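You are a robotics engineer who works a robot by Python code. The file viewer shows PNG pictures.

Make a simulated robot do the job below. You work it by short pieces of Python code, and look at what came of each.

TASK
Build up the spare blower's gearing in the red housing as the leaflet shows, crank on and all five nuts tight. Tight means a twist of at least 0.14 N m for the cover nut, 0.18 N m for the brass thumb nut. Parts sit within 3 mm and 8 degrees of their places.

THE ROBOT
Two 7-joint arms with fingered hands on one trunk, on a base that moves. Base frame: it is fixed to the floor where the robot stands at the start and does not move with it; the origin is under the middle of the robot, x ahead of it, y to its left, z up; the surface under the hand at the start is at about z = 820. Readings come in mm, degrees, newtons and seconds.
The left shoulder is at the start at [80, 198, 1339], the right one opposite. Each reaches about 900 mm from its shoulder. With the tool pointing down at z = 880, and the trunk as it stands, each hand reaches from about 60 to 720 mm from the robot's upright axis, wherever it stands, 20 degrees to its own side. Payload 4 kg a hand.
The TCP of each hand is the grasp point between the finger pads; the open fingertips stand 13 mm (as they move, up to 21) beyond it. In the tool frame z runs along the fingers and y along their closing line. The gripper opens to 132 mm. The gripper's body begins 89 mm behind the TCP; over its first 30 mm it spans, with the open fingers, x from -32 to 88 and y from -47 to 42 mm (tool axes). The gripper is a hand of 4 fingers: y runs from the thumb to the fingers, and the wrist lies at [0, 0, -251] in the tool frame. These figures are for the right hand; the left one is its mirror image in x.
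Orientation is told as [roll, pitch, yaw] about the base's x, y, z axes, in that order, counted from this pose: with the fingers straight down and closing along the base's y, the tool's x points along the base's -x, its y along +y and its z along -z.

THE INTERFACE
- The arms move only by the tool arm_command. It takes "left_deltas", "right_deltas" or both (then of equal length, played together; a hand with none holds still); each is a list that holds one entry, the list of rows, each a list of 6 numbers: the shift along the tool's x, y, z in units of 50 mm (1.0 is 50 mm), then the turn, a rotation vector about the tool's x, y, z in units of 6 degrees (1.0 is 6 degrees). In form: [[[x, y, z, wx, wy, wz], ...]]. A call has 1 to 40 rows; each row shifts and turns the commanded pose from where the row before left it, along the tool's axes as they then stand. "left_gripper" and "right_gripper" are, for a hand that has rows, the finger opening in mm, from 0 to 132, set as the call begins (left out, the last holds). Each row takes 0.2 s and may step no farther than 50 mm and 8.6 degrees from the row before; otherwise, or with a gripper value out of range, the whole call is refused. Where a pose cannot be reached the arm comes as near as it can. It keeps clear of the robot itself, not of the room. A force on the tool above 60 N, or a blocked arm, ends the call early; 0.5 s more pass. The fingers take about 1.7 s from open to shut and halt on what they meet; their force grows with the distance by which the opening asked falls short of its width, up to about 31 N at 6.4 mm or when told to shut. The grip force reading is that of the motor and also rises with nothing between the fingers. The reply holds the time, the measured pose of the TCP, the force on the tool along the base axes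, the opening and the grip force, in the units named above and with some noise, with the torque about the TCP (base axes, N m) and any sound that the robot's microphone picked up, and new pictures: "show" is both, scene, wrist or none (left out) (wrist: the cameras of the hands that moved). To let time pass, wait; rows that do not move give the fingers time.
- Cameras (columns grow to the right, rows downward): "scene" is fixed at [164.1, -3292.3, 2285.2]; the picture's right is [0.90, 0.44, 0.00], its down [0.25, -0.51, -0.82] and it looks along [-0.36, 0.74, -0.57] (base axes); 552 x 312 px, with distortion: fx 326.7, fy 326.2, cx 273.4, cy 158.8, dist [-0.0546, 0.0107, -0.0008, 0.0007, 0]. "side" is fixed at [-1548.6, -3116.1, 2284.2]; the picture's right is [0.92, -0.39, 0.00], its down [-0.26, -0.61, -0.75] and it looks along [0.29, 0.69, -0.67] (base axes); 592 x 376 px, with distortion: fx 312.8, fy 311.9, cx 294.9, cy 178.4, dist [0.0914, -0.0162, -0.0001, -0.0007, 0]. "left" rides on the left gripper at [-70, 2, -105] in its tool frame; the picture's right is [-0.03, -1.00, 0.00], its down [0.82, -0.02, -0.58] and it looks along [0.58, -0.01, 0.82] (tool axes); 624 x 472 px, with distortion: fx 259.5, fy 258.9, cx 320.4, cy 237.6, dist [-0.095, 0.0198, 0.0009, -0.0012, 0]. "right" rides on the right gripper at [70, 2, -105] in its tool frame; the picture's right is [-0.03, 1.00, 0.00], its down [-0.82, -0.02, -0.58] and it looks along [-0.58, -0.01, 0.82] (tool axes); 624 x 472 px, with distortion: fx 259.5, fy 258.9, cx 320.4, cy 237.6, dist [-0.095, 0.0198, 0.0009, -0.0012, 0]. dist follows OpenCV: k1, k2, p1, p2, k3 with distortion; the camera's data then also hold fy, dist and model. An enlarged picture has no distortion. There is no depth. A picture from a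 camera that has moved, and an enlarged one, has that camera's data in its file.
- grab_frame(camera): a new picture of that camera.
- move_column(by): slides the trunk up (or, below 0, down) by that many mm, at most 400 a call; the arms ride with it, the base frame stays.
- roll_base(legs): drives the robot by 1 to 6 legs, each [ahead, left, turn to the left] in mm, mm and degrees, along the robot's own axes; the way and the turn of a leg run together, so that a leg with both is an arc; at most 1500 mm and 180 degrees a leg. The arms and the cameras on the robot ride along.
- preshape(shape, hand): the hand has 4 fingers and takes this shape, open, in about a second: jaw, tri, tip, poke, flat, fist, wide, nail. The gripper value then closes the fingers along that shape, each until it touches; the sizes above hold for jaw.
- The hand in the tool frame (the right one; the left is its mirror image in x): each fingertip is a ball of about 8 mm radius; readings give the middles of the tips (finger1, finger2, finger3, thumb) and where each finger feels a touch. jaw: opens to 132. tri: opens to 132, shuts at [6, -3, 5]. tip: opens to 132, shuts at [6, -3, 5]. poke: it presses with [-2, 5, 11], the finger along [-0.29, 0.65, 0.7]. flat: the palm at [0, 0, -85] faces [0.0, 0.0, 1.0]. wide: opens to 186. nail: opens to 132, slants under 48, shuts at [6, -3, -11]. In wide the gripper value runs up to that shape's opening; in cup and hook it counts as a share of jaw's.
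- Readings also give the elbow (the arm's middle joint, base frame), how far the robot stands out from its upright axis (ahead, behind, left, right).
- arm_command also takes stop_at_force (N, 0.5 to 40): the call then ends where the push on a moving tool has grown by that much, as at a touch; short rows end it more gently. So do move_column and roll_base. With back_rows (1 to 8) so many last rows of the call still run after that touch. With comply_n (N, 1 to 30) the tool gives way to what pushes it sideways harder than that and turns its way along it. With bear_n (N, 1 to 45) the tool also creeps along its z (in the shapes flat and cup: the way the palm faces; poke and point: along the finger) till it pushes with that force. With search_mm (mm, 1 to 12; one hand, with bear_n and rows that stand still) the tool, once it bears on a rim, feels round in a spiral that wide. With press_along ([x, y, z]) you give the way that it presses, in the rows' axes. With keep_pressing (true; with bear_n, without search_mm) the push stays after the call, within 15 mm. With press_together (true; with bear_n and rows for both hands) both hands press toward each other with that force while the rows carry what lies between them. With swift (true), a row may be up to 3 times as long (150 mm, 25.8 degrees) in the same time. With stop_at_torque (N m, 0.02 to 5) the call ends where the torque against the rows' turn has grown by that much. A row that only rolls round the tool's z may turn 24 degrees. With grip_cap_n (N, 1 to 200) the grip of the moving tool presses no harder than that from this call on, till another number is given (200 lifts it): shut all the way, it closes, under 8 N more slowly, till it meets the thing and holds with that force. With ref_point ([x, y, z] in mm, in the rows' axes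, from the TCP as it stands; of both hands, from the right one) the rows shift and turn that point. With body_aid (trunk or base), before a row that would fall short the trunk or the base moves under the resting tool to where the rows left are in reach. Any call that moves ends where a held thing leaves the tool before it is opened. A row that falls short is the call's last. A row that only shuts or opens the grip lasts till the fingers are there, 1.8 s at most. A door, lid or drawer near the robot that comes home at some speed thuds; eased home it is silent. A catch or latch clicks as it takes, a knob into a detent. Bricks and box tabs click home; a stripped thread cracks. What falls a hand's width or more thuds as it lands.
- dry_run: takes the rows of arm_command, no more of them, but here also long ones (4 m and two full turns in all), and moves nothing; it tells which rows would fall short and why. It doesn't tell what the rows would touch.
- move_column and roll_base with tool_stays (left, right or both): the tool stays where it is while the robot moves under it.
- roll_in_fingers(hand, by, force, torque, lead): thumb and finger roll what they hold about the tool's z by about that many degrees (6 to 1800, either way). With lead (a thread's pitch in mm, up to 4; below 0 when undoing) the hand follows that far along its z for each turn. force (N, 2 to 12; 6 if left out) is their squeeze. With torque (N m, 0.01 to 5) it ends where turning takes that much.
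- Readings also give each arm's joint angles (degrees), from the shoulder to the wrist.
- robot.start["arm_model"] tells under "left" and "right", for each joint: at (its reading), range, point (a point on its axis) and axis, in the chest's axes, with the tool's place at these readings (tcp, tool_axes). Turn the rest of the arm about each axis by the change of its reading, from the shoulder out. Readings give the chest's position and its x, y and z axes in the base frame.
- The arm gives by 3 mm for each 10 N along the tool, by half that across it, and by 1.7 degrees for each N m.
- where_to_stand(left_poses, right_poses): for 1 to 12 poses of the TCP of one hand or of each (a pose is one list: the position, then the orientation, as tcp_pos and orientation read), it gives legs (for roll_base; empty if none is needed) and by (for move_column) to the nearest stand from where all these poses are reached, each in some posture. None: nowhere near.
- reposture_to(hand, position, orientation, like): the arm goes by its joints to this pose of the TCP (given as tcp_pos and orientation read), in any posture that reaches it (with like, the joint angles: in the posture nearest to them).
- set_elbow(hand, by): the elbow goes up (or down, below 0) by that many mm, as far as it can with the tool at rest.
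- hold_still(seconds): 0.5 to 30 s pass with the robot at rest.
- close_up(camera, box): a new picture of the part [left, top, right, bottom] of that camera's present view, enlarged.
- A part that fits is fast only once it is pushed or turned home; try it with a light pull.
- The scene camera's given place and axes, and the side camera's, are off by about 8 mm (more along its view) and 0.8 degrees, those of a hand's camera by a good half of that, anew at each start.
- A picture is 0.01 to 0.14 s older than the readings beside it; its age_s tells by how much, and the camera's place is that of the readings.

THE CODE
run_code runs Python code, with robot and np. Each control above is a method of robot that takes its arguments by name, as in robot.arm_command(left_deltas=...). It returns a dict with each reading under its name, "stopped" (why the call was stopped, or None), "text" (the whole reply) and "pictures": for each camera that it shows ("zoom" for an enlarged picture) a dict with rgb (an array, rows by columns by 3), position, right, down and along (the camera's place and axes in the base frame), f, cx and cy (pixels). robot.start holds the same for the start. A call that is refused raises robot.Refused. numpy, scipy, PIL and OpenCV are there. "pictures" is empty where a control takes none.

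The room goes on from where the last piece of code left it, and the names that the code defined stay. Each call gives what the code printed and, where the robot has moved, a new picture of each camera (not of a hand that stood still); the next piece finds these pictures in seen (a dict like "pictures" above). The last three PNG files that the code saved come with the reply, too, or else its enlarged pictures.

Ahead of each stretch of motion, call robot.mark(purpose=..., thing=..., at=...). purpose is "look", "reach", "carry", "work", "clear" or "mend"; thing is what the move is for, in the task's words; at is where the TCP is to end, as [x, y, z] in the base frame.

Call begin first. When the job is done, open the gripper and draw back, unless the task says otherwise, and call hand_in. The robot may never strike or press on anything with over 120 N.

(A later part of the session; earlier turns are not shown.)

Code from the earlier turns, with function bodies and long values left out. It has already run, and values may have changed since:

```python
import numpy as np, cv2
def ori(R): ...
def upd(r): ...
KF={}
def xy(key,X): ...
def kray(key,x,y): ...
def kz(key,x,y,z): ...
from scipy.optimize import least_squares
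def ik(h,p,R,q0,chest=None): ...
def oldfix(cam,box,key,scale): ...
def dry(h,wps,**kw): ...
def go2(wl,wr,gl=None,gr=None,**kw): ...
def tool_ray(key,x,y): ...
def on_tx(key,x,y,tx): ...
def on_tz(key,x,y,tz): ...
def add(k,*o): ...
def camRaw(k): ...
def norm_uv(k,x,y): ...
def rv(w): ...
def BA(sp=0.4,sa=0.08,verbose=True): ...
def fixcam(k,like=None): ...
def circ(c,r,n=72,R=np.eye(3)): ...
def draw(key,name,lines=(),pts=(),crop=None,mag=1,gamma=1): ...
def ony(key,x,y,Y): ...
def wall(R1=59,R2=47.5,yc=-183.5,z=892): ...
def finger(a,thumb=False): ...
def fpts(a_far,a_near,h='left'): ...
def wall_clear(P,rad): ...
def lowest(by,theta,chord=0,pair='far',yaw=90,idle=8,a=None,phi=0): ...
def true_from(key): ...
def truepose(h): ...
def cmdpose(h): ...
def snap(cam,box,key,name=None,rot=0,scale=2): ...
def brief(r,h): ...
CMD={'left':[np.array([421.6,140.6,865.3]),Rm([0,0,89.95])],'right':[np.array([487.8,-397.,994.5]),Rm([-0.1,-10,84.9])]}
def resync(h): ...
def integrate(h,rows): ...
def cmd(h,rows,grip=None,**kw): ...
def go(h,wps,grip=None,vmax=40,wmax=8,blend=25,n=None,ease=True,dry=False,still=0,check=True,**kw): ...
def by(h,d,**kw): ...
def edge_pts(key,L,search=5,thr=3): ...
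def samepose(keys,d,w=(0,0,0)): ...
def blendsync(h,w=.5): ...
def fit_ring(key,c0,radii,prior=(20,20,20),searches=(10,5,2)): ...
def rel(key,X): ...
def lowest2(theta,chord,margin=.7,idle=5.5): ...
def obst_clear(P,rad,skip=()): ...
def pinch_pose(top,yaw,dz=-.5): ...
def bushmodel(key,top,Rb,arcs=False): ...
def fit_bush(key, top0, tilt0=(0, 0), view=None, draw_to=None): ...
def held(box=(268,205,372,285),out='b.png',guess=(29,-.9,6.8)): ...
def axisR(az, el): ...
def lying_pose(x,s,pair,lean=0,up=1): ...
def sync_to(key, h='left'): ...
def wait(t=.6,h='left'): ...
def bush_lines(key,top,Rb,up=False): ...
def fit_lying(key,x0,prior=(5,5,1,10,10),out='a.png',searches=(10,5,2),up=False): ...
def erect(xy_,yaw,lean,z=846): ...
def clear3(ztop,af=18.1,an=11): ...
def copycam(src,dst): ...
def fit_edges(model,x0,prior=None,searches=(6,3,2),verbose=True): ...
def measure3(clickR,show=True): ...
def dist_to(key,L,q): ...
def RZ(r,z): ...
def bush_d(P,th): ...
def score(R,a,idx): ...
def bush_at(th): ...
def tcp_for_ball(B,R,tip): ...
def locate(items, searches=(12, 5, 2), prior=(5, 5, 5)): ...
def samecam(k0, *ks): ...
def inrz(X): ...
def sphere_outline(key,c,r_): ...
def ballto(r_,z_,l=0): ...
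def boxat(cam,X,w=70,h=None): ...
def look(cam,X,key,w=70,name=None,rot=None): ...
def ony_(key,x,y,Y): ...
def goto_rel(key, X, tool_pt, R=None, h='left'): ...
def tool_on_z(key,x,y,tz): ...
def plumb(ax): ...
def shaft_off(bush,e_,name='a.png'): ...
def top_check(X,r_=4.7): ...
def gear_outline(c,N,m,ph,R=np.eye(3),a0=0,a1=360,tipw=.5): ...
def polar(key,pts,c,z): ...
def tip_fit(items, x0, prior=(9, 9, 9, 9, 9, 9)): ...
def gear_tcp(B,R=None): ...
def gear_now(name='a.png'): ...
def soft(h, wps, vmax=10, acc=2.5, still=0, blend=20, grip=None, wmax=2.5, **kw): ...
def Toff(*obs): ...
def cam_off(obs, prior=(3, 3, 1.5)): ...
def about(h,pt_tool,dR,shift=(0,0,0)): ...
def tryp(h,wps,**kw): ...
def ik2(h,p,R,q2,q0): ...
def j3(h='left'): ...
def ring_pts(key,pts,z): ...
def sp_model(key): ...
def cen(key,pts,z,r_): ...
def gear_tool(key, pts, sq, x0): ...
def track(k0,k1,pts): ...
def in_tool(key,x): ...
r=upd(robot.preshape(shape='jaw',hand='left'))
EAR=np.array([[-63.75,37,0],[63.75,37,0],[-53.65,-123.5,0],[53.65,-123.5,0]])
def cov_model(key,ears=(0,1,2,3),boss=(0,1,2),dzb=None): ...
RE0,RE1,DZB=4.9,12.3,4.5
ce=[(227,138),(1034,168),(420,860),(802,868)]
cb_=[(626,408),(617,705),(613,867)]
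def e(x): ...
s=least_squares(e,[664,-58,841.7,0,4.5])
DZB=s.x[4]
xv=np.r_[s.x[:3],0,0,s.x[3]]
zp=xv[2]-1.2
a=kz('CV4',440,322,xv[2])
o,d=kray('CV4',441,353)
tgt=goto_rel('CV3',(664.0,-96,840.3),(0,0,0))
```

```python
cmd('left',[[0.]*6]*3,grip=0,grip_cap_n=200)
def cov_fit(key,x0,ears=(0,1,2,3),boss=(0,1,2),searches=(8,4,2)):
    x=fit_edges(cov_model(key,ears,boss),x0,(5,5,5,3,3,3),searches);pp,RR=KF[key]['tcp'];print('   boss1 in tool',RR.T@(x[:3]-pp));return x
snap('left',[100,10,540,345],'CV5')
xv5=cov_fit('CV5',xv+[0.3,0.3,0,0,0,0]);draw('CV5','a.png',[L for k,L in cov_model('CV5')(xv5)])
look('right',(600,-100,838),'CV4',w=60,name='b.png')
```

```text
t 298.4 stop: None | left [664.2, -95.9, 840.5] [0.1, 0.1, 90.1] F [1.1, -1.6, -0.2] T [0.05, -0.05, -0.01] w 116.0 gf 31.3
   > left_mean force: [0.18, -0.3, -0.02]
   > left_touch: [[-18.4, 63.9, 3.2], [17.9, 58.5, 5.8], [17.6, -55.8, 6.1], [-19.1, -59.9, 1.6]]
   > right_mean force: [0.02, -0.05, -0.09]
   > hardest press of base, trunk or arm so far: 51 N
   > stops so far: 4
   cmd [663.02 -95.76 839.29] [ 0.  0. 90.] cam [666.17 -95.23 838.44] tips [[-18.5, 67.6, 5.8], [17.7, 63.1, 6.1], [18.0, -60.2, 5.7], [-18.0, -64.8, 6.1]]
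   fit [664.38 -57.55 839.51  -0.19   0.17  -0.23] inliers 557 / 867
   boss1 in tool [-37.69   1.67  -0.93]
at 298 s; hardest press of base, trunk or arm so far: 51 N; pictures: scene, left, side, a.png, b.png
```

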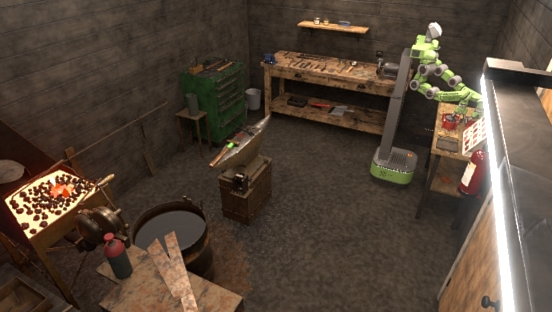

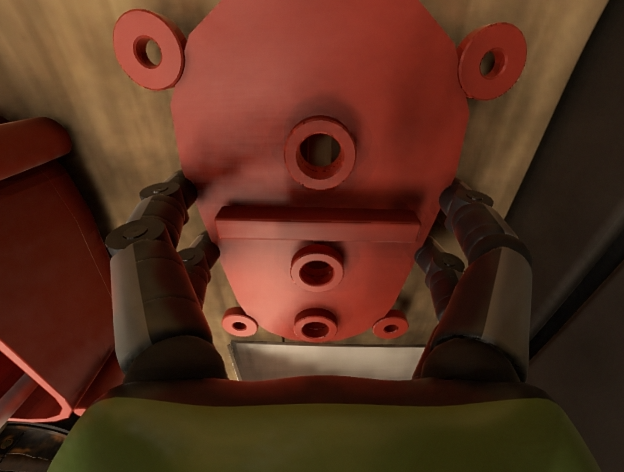

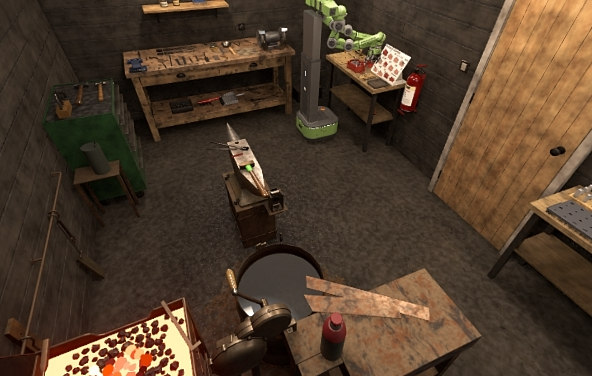

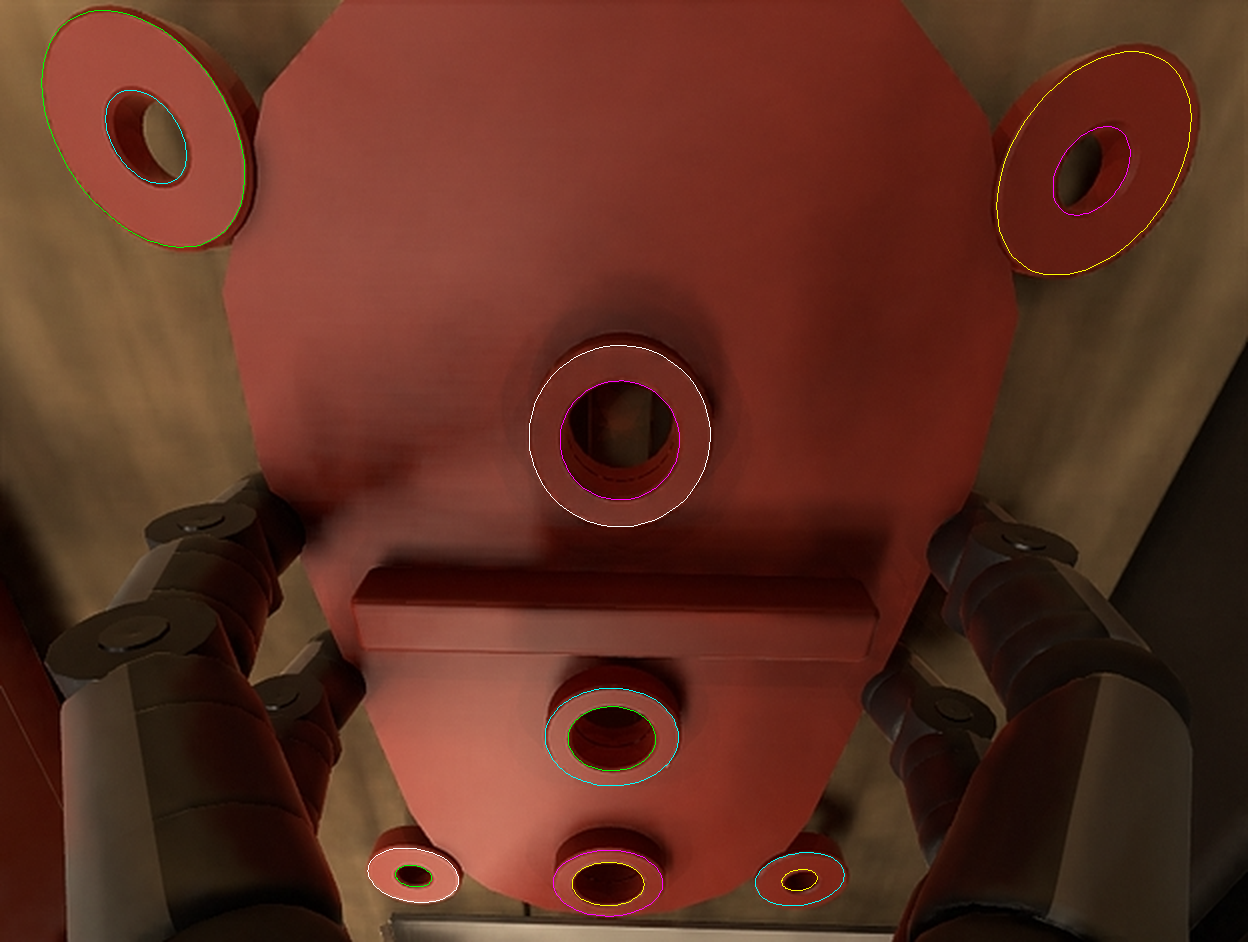

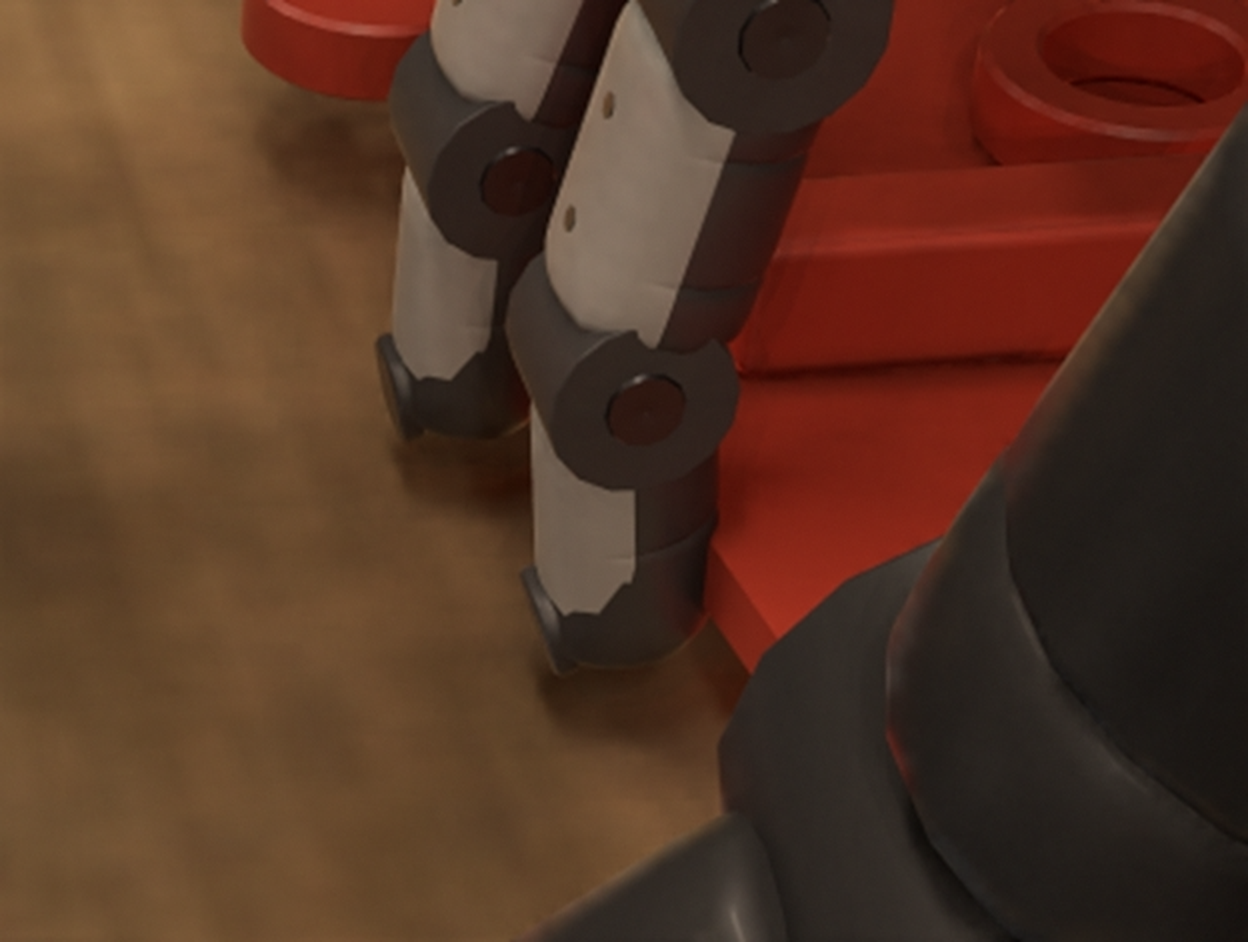

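```python
robot.mark(purpose='carry',thing='cover',at=[458,-130,898])
soft('left',[(CMD['left'][0]+[0,0,15],None)],vmax=4,acc=1.3,still=3)
snap('left',[100,10,540,345],'CV6');pp,RR=KF['CV6']['tcp']
xv6=cov_fit('CV6',np.r_[pp+RR@np.array([-37.7,1.7,-.5]),xv5[3:]]);draw('CV6','a.png',[L for k,L in cov_model('CV6')(xv6)])
```

```text
t 300.3 stop: None | left [663.6, -95.3, 855.8] [0.1, 0.1, 90.1] F [-0.2, 0.3, -11.7] T [0.04, -0.05, 0.01] w 115.0 gf 31.1
   > left_mean force: [-0.18, -0.21, -11.7]
   > left_touch: [[-19.0, 63.6, 3.3], [17.7, 59.2, 5.6], [18.2, -55.8, 6.7], [-18.2, -60.4, 2.3]]
   > right_mean force: [-0.2, -0.19, -0.06]
   > hardest press of base, trunk or arm so far: 51 N
   > stops so far: 4
   cmd [663.02 -95.76 854.29] [ 0.  0. 90.] cam [665.34 -94.68 855.35] tips [[-18.5, 67.6, 5.8], [17.7, 63.1, 6.1], [18.0, -60.2, 5.7], [-18.0, -64.8, 6.1]]
   fit [663.49 -56.81 855.69  -0.08   0.11  -0.21] inliers 567 / 897
   boss1 in tool [-37.89   1.71  -0.26]
at 300 s; hardest press of base, trunk or arm so far: 51 N; pictures: scene, left, side, a.png
```

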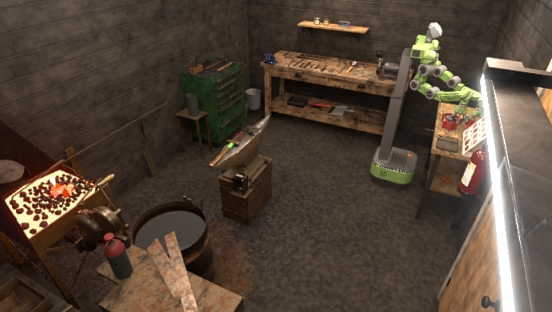

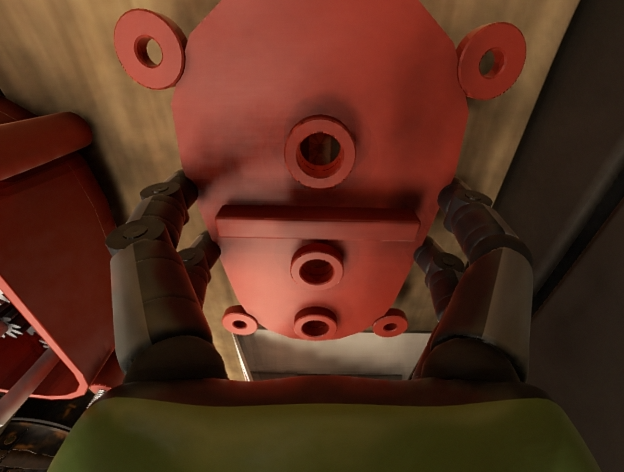

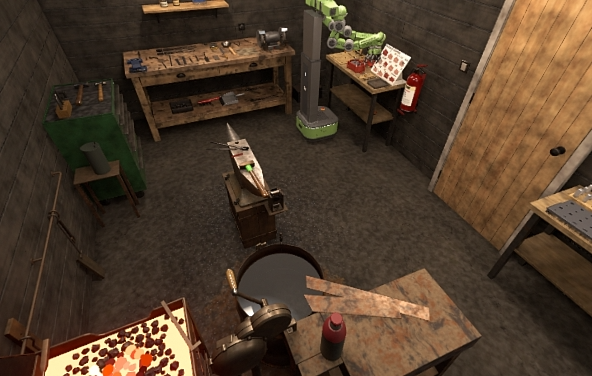

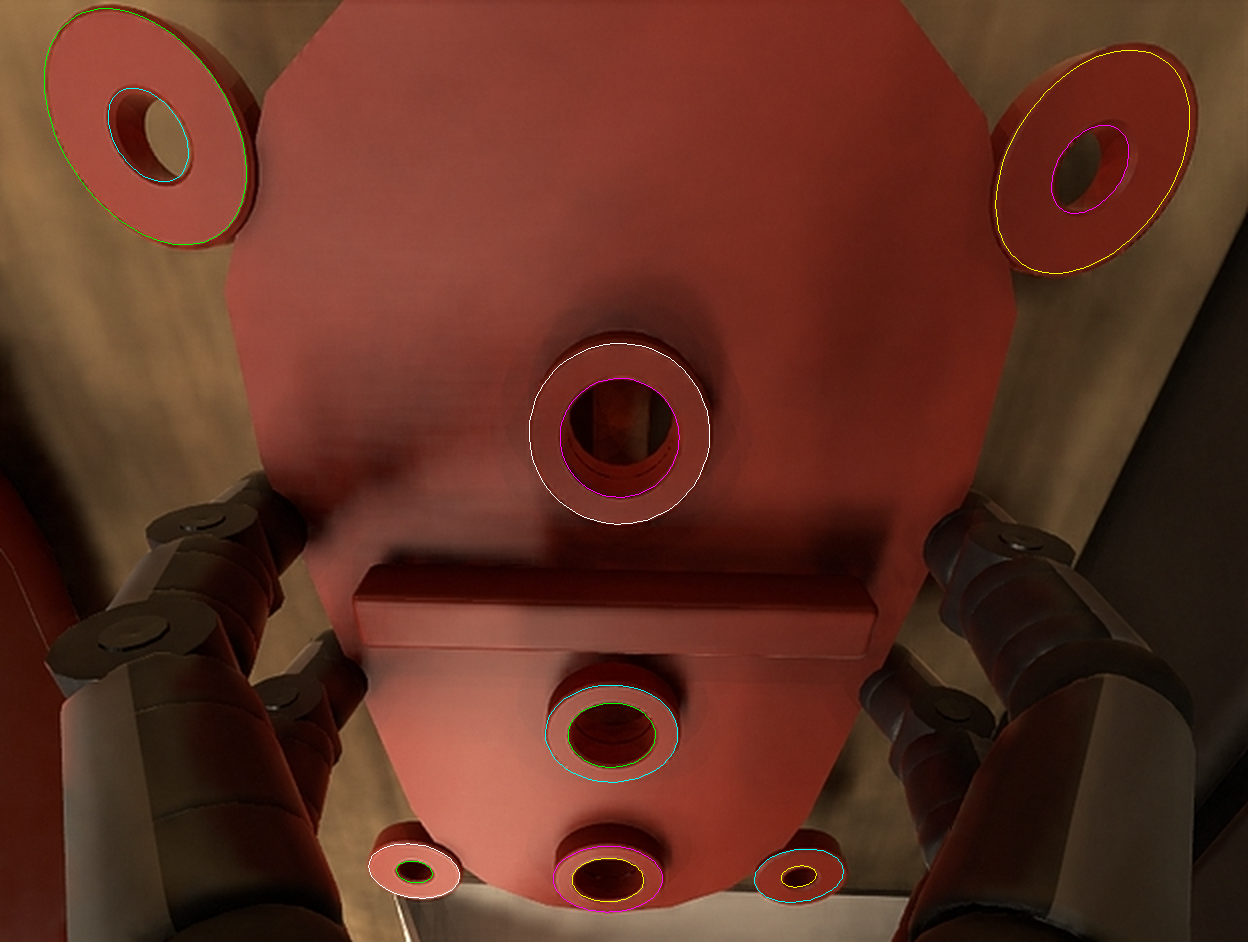

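```python
pp,RR=KF['CV6']['tcp'];ct=RR.T@(xv6[:3]-pp);cR=RR.T@rv([xv6[3],xv6[4],0])@rv([0,0,xv6[5]])
Rn=rv([0,0,-.05])@cR.T;print(ori(Rn))
tp=np.array([458.0,-92.9,949])-Rn@ct;print(tp)
W=[((650,-96,935),None),((600,-97,966),None),((520,-103,966),Rn),((tp[0]+6,tp[1]+4,964),Rn),(tp,Rn)]
soft('left',W,vmax=16,acc=2.6,blend=22,still=2)
snap('left',[100,10,540,345],'CV7');pp,RR=KF['CV7']['tcp']
xv7=cov_fit('CV7',np.r_[pp+RR@ct,0,0,0]);draw('CV7','a.png',[])
look('right',(457.9,-150,925),'R6',w=170,name='b.png')
```

```text
[-0.06 -0.21 90.37]
[ 459.96 -130.77  948.61]
t 306.2 stop: None | left [461.2, -129.7, 948.8] [0.1, 0.1, 90.1] F [1.0, 0.5, -12.1] T [0.03, -0.06, 0.0] w 114.4 gf 30.8
   > left_mean force: [0.41, 0.17, -11.66]
   > left_touch: [[-18.5, 64.2, 4.4], [17.2, 59.3, 6.4], [18.1, -55.6, 6.1], [-18.8, -59.6, 3.6]]
   > right_mean force: [-0.12, -0.05, -0.12]
   > hardest press of base, trunk or arm so far: 51 N
   > stops so far: 4
   cmd [ 459.96 -130.77  948.61] [-0.06 -0.21 90.37] cam [ 460.58 -129.58  947.93] tips [[-18.5, 67.6, 5.8], [17.7, 63.1, 6.1], [18.0, -60.2, 5.7], [-18.8, -65.9, 5.6]]
   fit [458.46 -90.57 947.93   0.35  -0.42   0.04] inliers 468 / 842
   boss1 in tool [-39.02   1.97   0.09]
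at 306 s; hardest press of base, trunk or arm so far: 51 N; pictures: scene, left, side, a.png, b.png
```

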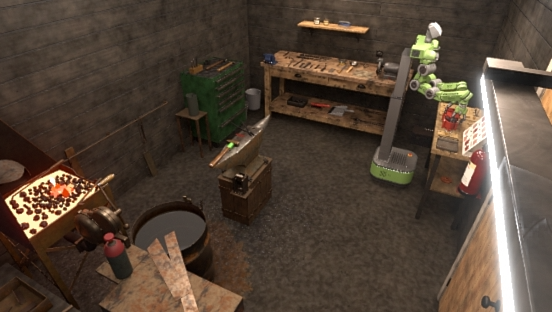

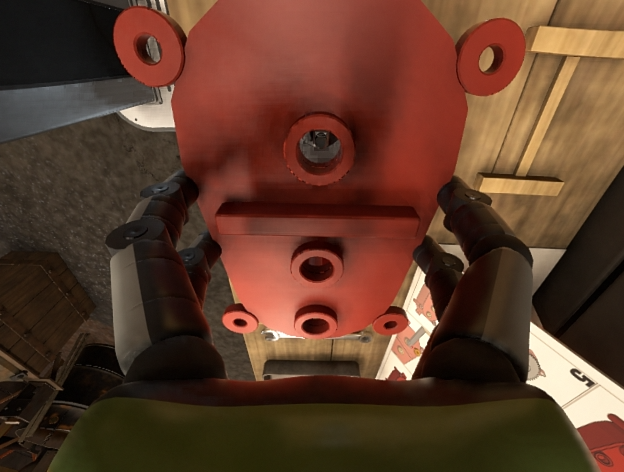

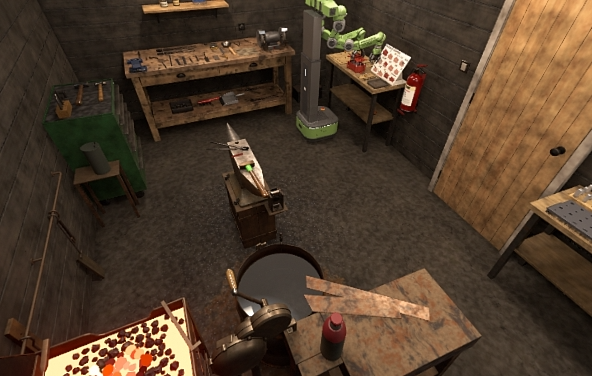

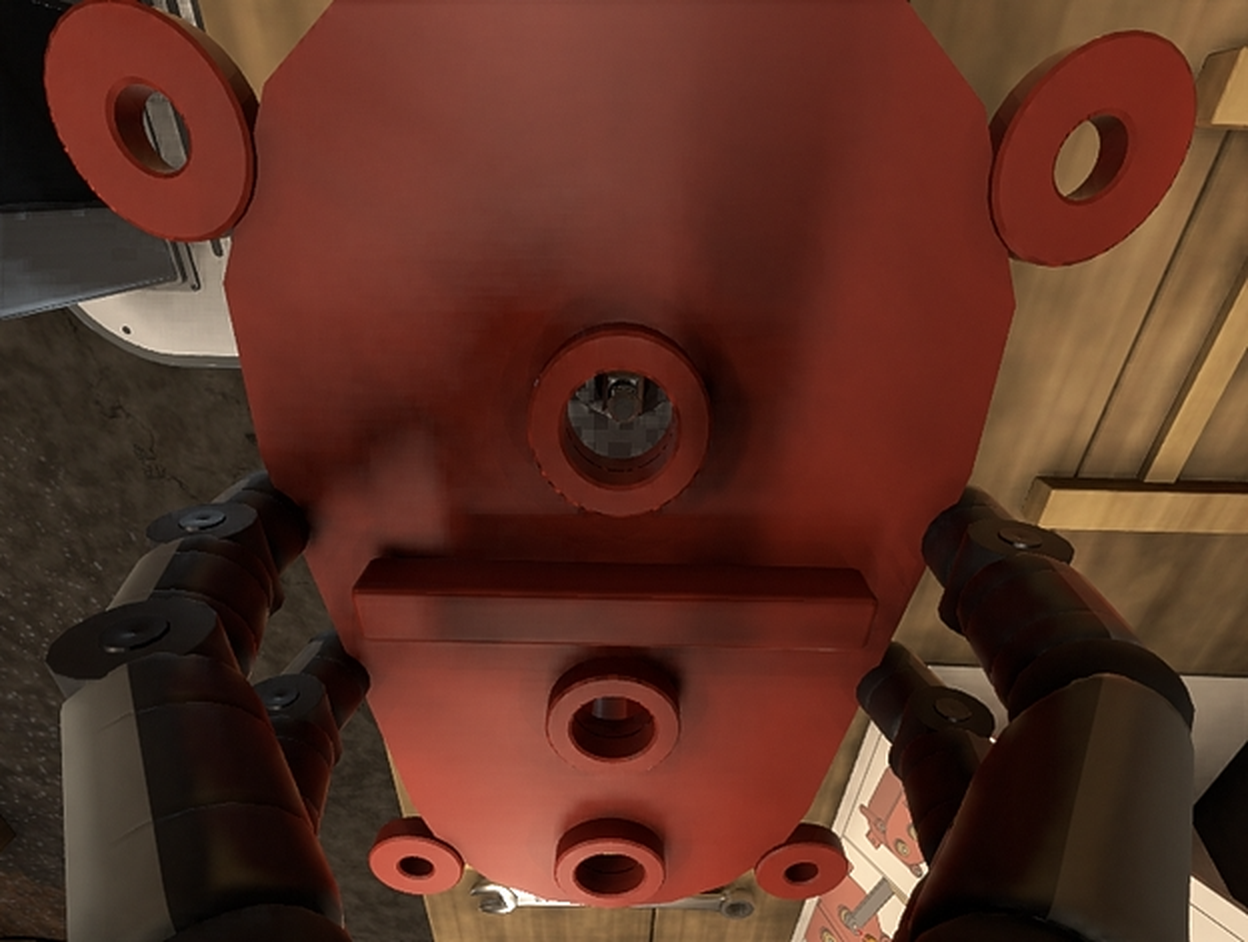

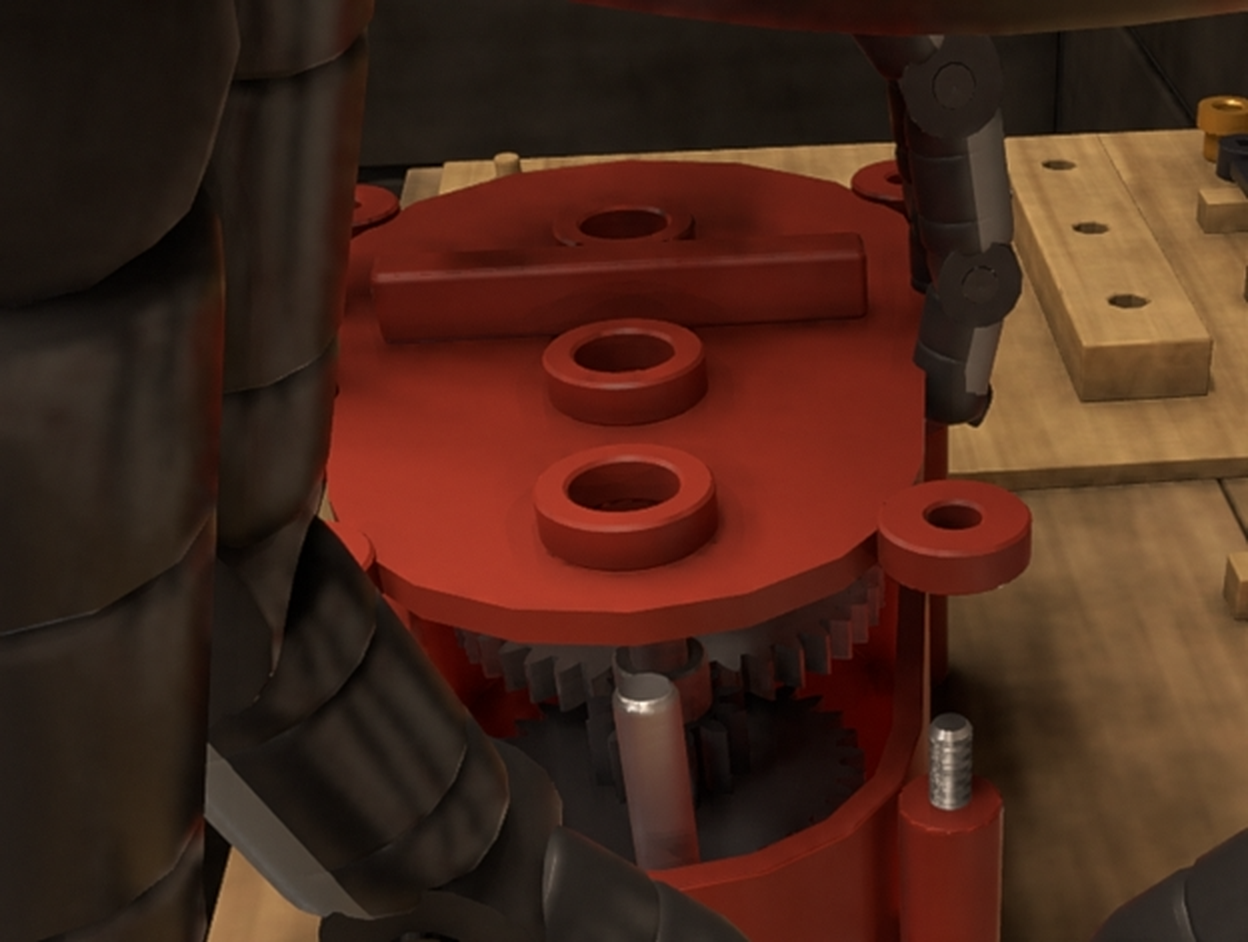

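```python
print('shaft top',kz('CV7',622,403,937),'boss1',xv7)
print('right cam: FR stud',ony_('R6',951,723,-216.2),'FR ear',ony_('R6',954,515,-214),'pinion',ony_('R6',645,688,-210),'boss3',ony_('R6',625,485,-208))
d=np.array([457.9,-92.7])-xv7[:2];print(d)
p0=CMD['left'][0].copy()
soft('left',[(p0+[-0.2,-1.9,-6],None),(p0+[-0.2,-1.9,-28.5],None)],vmax=5,acc=1.6,blend=3,stop_at_force=4,still=1)
snap('left',[100,10,540,345],'CV7');pp,RR=KF['CV7']['tcp']
xv7=cov_fit('CV7',np.r_[pp+RR@np.array([-39.2,2,.1]),xv7[3:]]);draw('CV7','a.png',[])
look('right',(480,-205,912),'R6',w=110,name='b.png')
```

```text
shaft top [459.17 -90.52 937.  ] boss1 [458.46 -90.57 947.93   0.35  -0.42   0.04]
right cam: FR stud [ 512.77 -216.2   909.67] FR ear [ 513.36 -214.    948.94] pinion [ 458.49 -210.    917.29] boss3 [ 459.53 -208.    954.54]
[-0.56 -2.13]
t 308.2 stop: None | left [460.1, -132.1, 919.7] [0.1, 0.1, 90.1] F [-0.8, 0.1, -12.1] T [-0.03, -0.03, -0.01] w 114.4 gf 31.7
   > left_touch: [[-18.4, 64.3, 4.3], [17.7, 59.6, 6.4], [18.1, -55.2, 5.9], [-19.2, -59.4, 2.8]]
   > hardest press of base, trunk or arm so far: 51 N
   > stops so far: 4
   cmd [ 459.76 -132.67  920.11] [-0.06 -0.21 90.37] cam [ 460.82 -131.69  919.7 ] tips [[-18.5, 67.6, 5.8], [17.7, 63.1, 6.1], [18.0, -60.2, 5.7], [-18.8, -65.9, 5.6]]
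   fit [458.86 -92.64 919.63   0.25  -0.31  -0.02] inliers 479 / 863
   boss1 in tool [-39.05   1.85   0.12]
at 308 s; hardest press of base, trunk or arm so far: 51 N; pictures: scene, left, side, a.png, b.png
```

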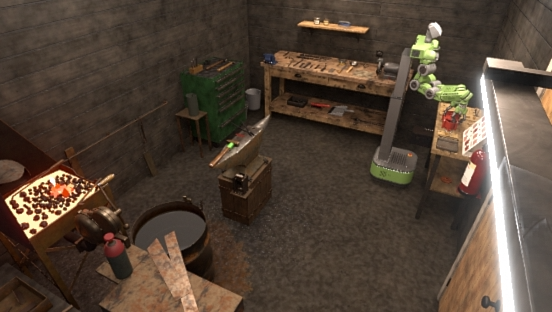

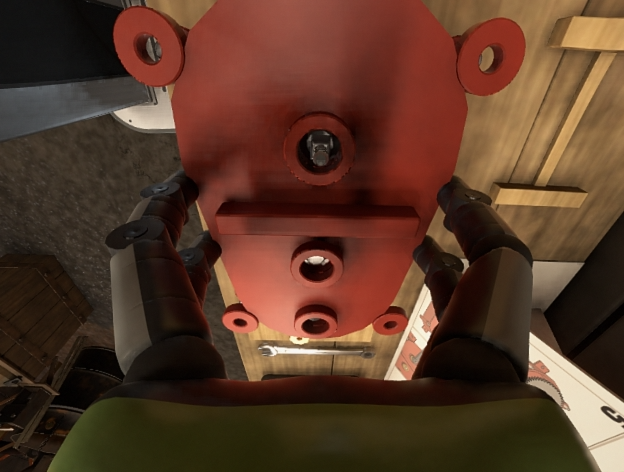

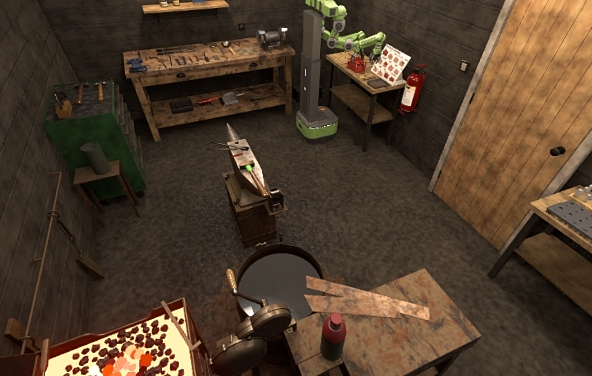

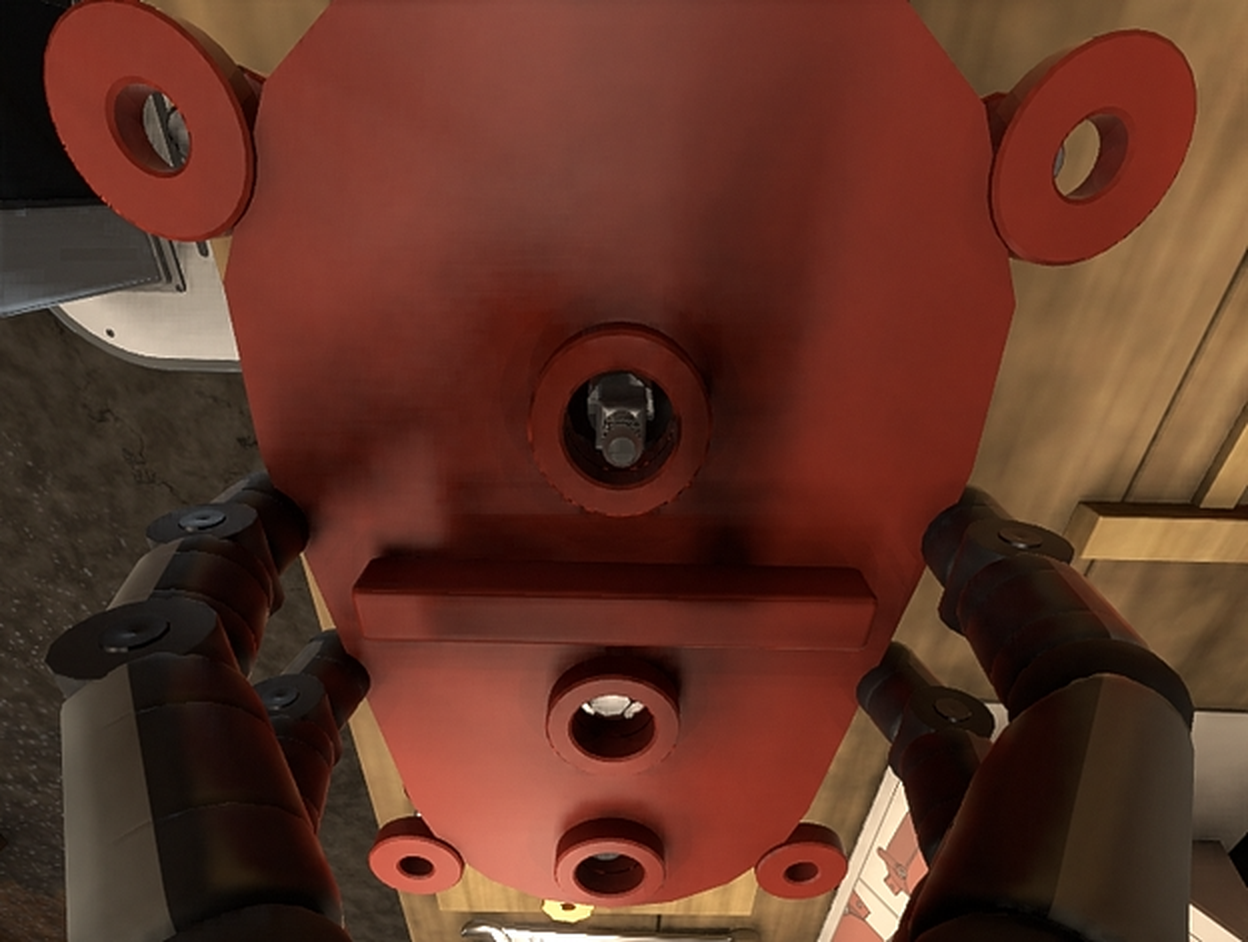

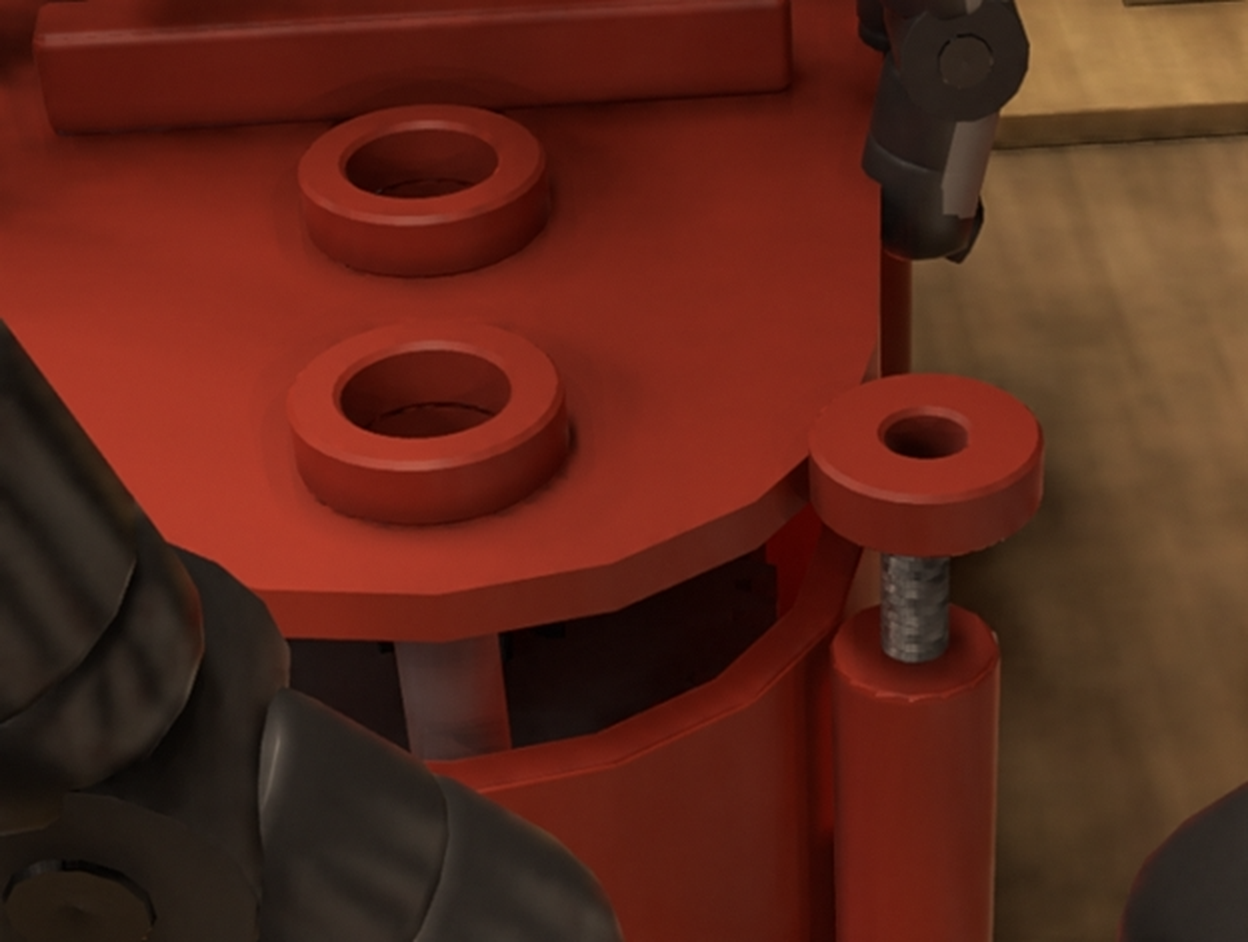

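```python
print('shaft top',kz('CV7',620,450,937),'(it stands 1.3 off in x)')
print('right cam: FR stud',ony_('R6',916,600,-216.2),'FR ear',ony_('R6',926,430,-216.2),'pinion',ony_('R6',452,680,-210),'boss3',ony_('R6',426,388,-210))
Rg=rv([xv7[3],xv7[4],0])@rv([0,0,xv7[5]])
E0=xv7[:3]+Rg@EAR[0];E1=xv7[:3]+Rg@EAR[1];print(E0,E1,xv7[:3]+Rg@EAR[3])
look('left',E0-[0,0,6],'E0',w=50);look('left',E1-[0,0,6],'E1',w=50)
for k,E_,n in(('E0',E0,'a.png'),('E1',E1,'b.png')):
    draw(k,n,[circ(E_,4.9),circ(E_-[0,0,7.2],4.4),circ(np.r_[E_[:2],909.4],2.8),circ(np.r_[E_[:2],908.2],4)],gamma=.7)
```

```text
shaft top [458.99 -91.51 937.  ] (it stands 1.3 off in x)
right cam: FR stud [ 512.61 -216.2   899.54] FR ear [ 513.61 -216.2   921.84] pinion [ 458.37 -210.    888.52] boss3 [ 459.79 -210.    927.27]
[395.13 -55.61 919.44] [522.62 -55.67 920.14] [ 512.46 -216.16  919.39]
at 308 s; hardest press of base, trunk or arm so far: 51 N; pictures: a.png, b.png
```

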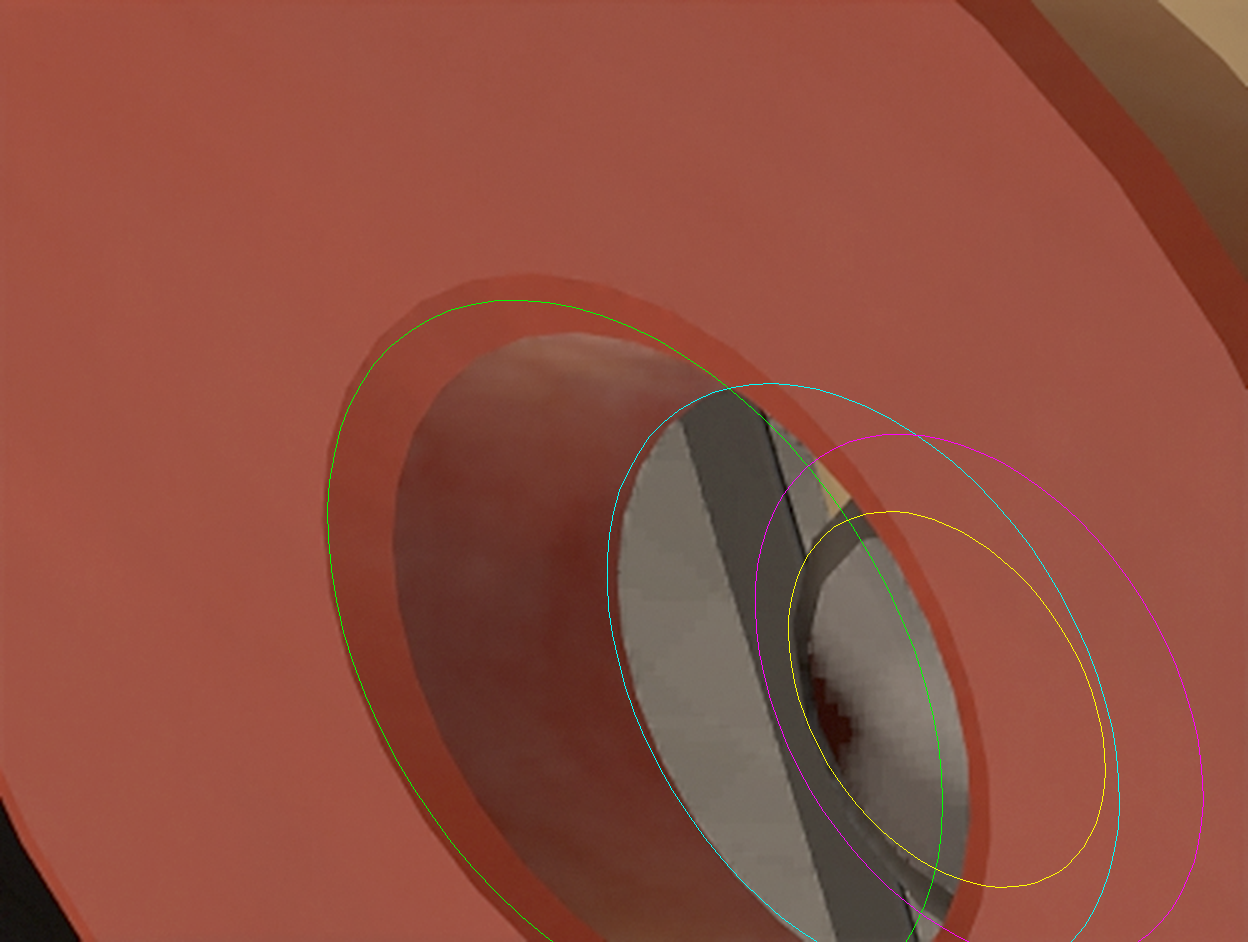

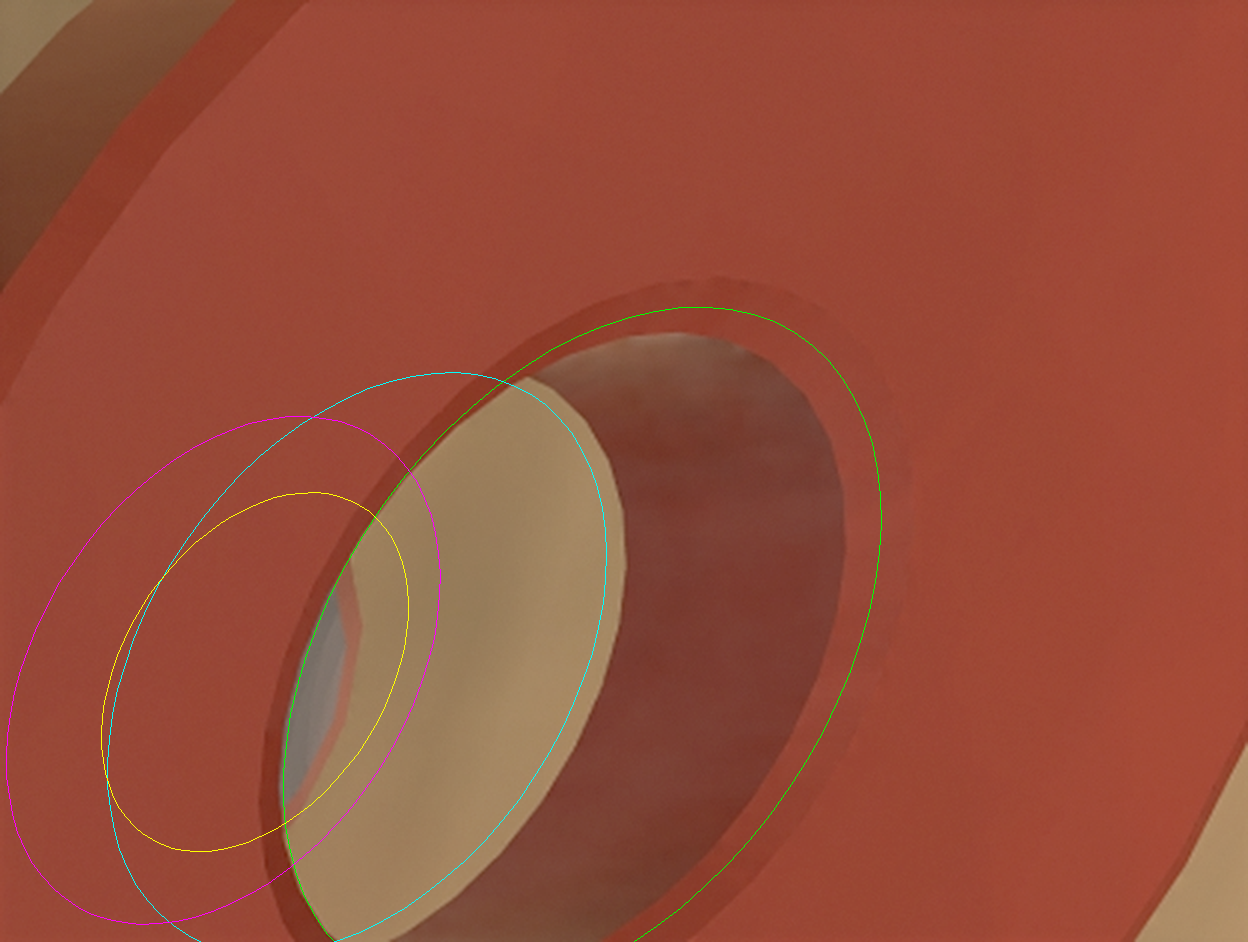

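```python
p0=CMD['left'][0].copy()
go('left',[(p0+[-0.8,-0.4,-3],None),(p0+[-0.8,-0.4,-27],None)],vmax=3,blend=1,stop_at_force=7)
snap('left',[100,10,540,345],'CV7');pp,RR=KF['CV7']['tcp']
xv7=cov_fit('CV7',np.r_[pp+RR@np.array([-39.2,2,.1]),xv7[3:]]);draw('CV7','a.png',[])
look('right',(480,-205,900),'R6',w=110,name='b.png')
```

```text
t 310.9 stop: stopped in row 11 (left hand): the force on the tool changed by as much as was asked; the commanded pose now lies on the row's line, as far along as the tool got | left [458.6, -133.7, 902.0] [0.0, 0.1, 90.6] F [0.8, -0.3, -4.3] T [-0.01, -0.06, -0.07] w 112.6 gf 31.0
   > left_touch: [[-19.3, 63.1, 4.5], [18.1, 58.1, 7.4], [18.2, -55.0, 6.8], [-17.4, -59.9, 5.1]]
   > hardest press of base, trunk or arm so far: 51 N
   > stops so far: 4
   > stopped in row 11 (left hand): the force on the tool changed by as much as was asked; the commanded pose now lies on the row's line, as far along as the tool got
   resynced
   cmd [ 458.64 -133.4   901.92] [ 0.   0.1 90.6] cam [ 458.74 -132.69  901.72] tips [[-17.9, 65.1, 7.0], [18.5, 60.1, 7.5], [18.0, -56.7, 6.1], [-17.9, -62.9, 6.9]]
   fit [456.89 -92.7  900.42   0.05  -0.36   0.15] inliers 444 / 819
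   boss1 in tool [-40.01   1.38   1.34]
at 311 s; hardest press of base, trunk or arm so far: 51 N; pictures: scene, left, side, a.png, b.png
```

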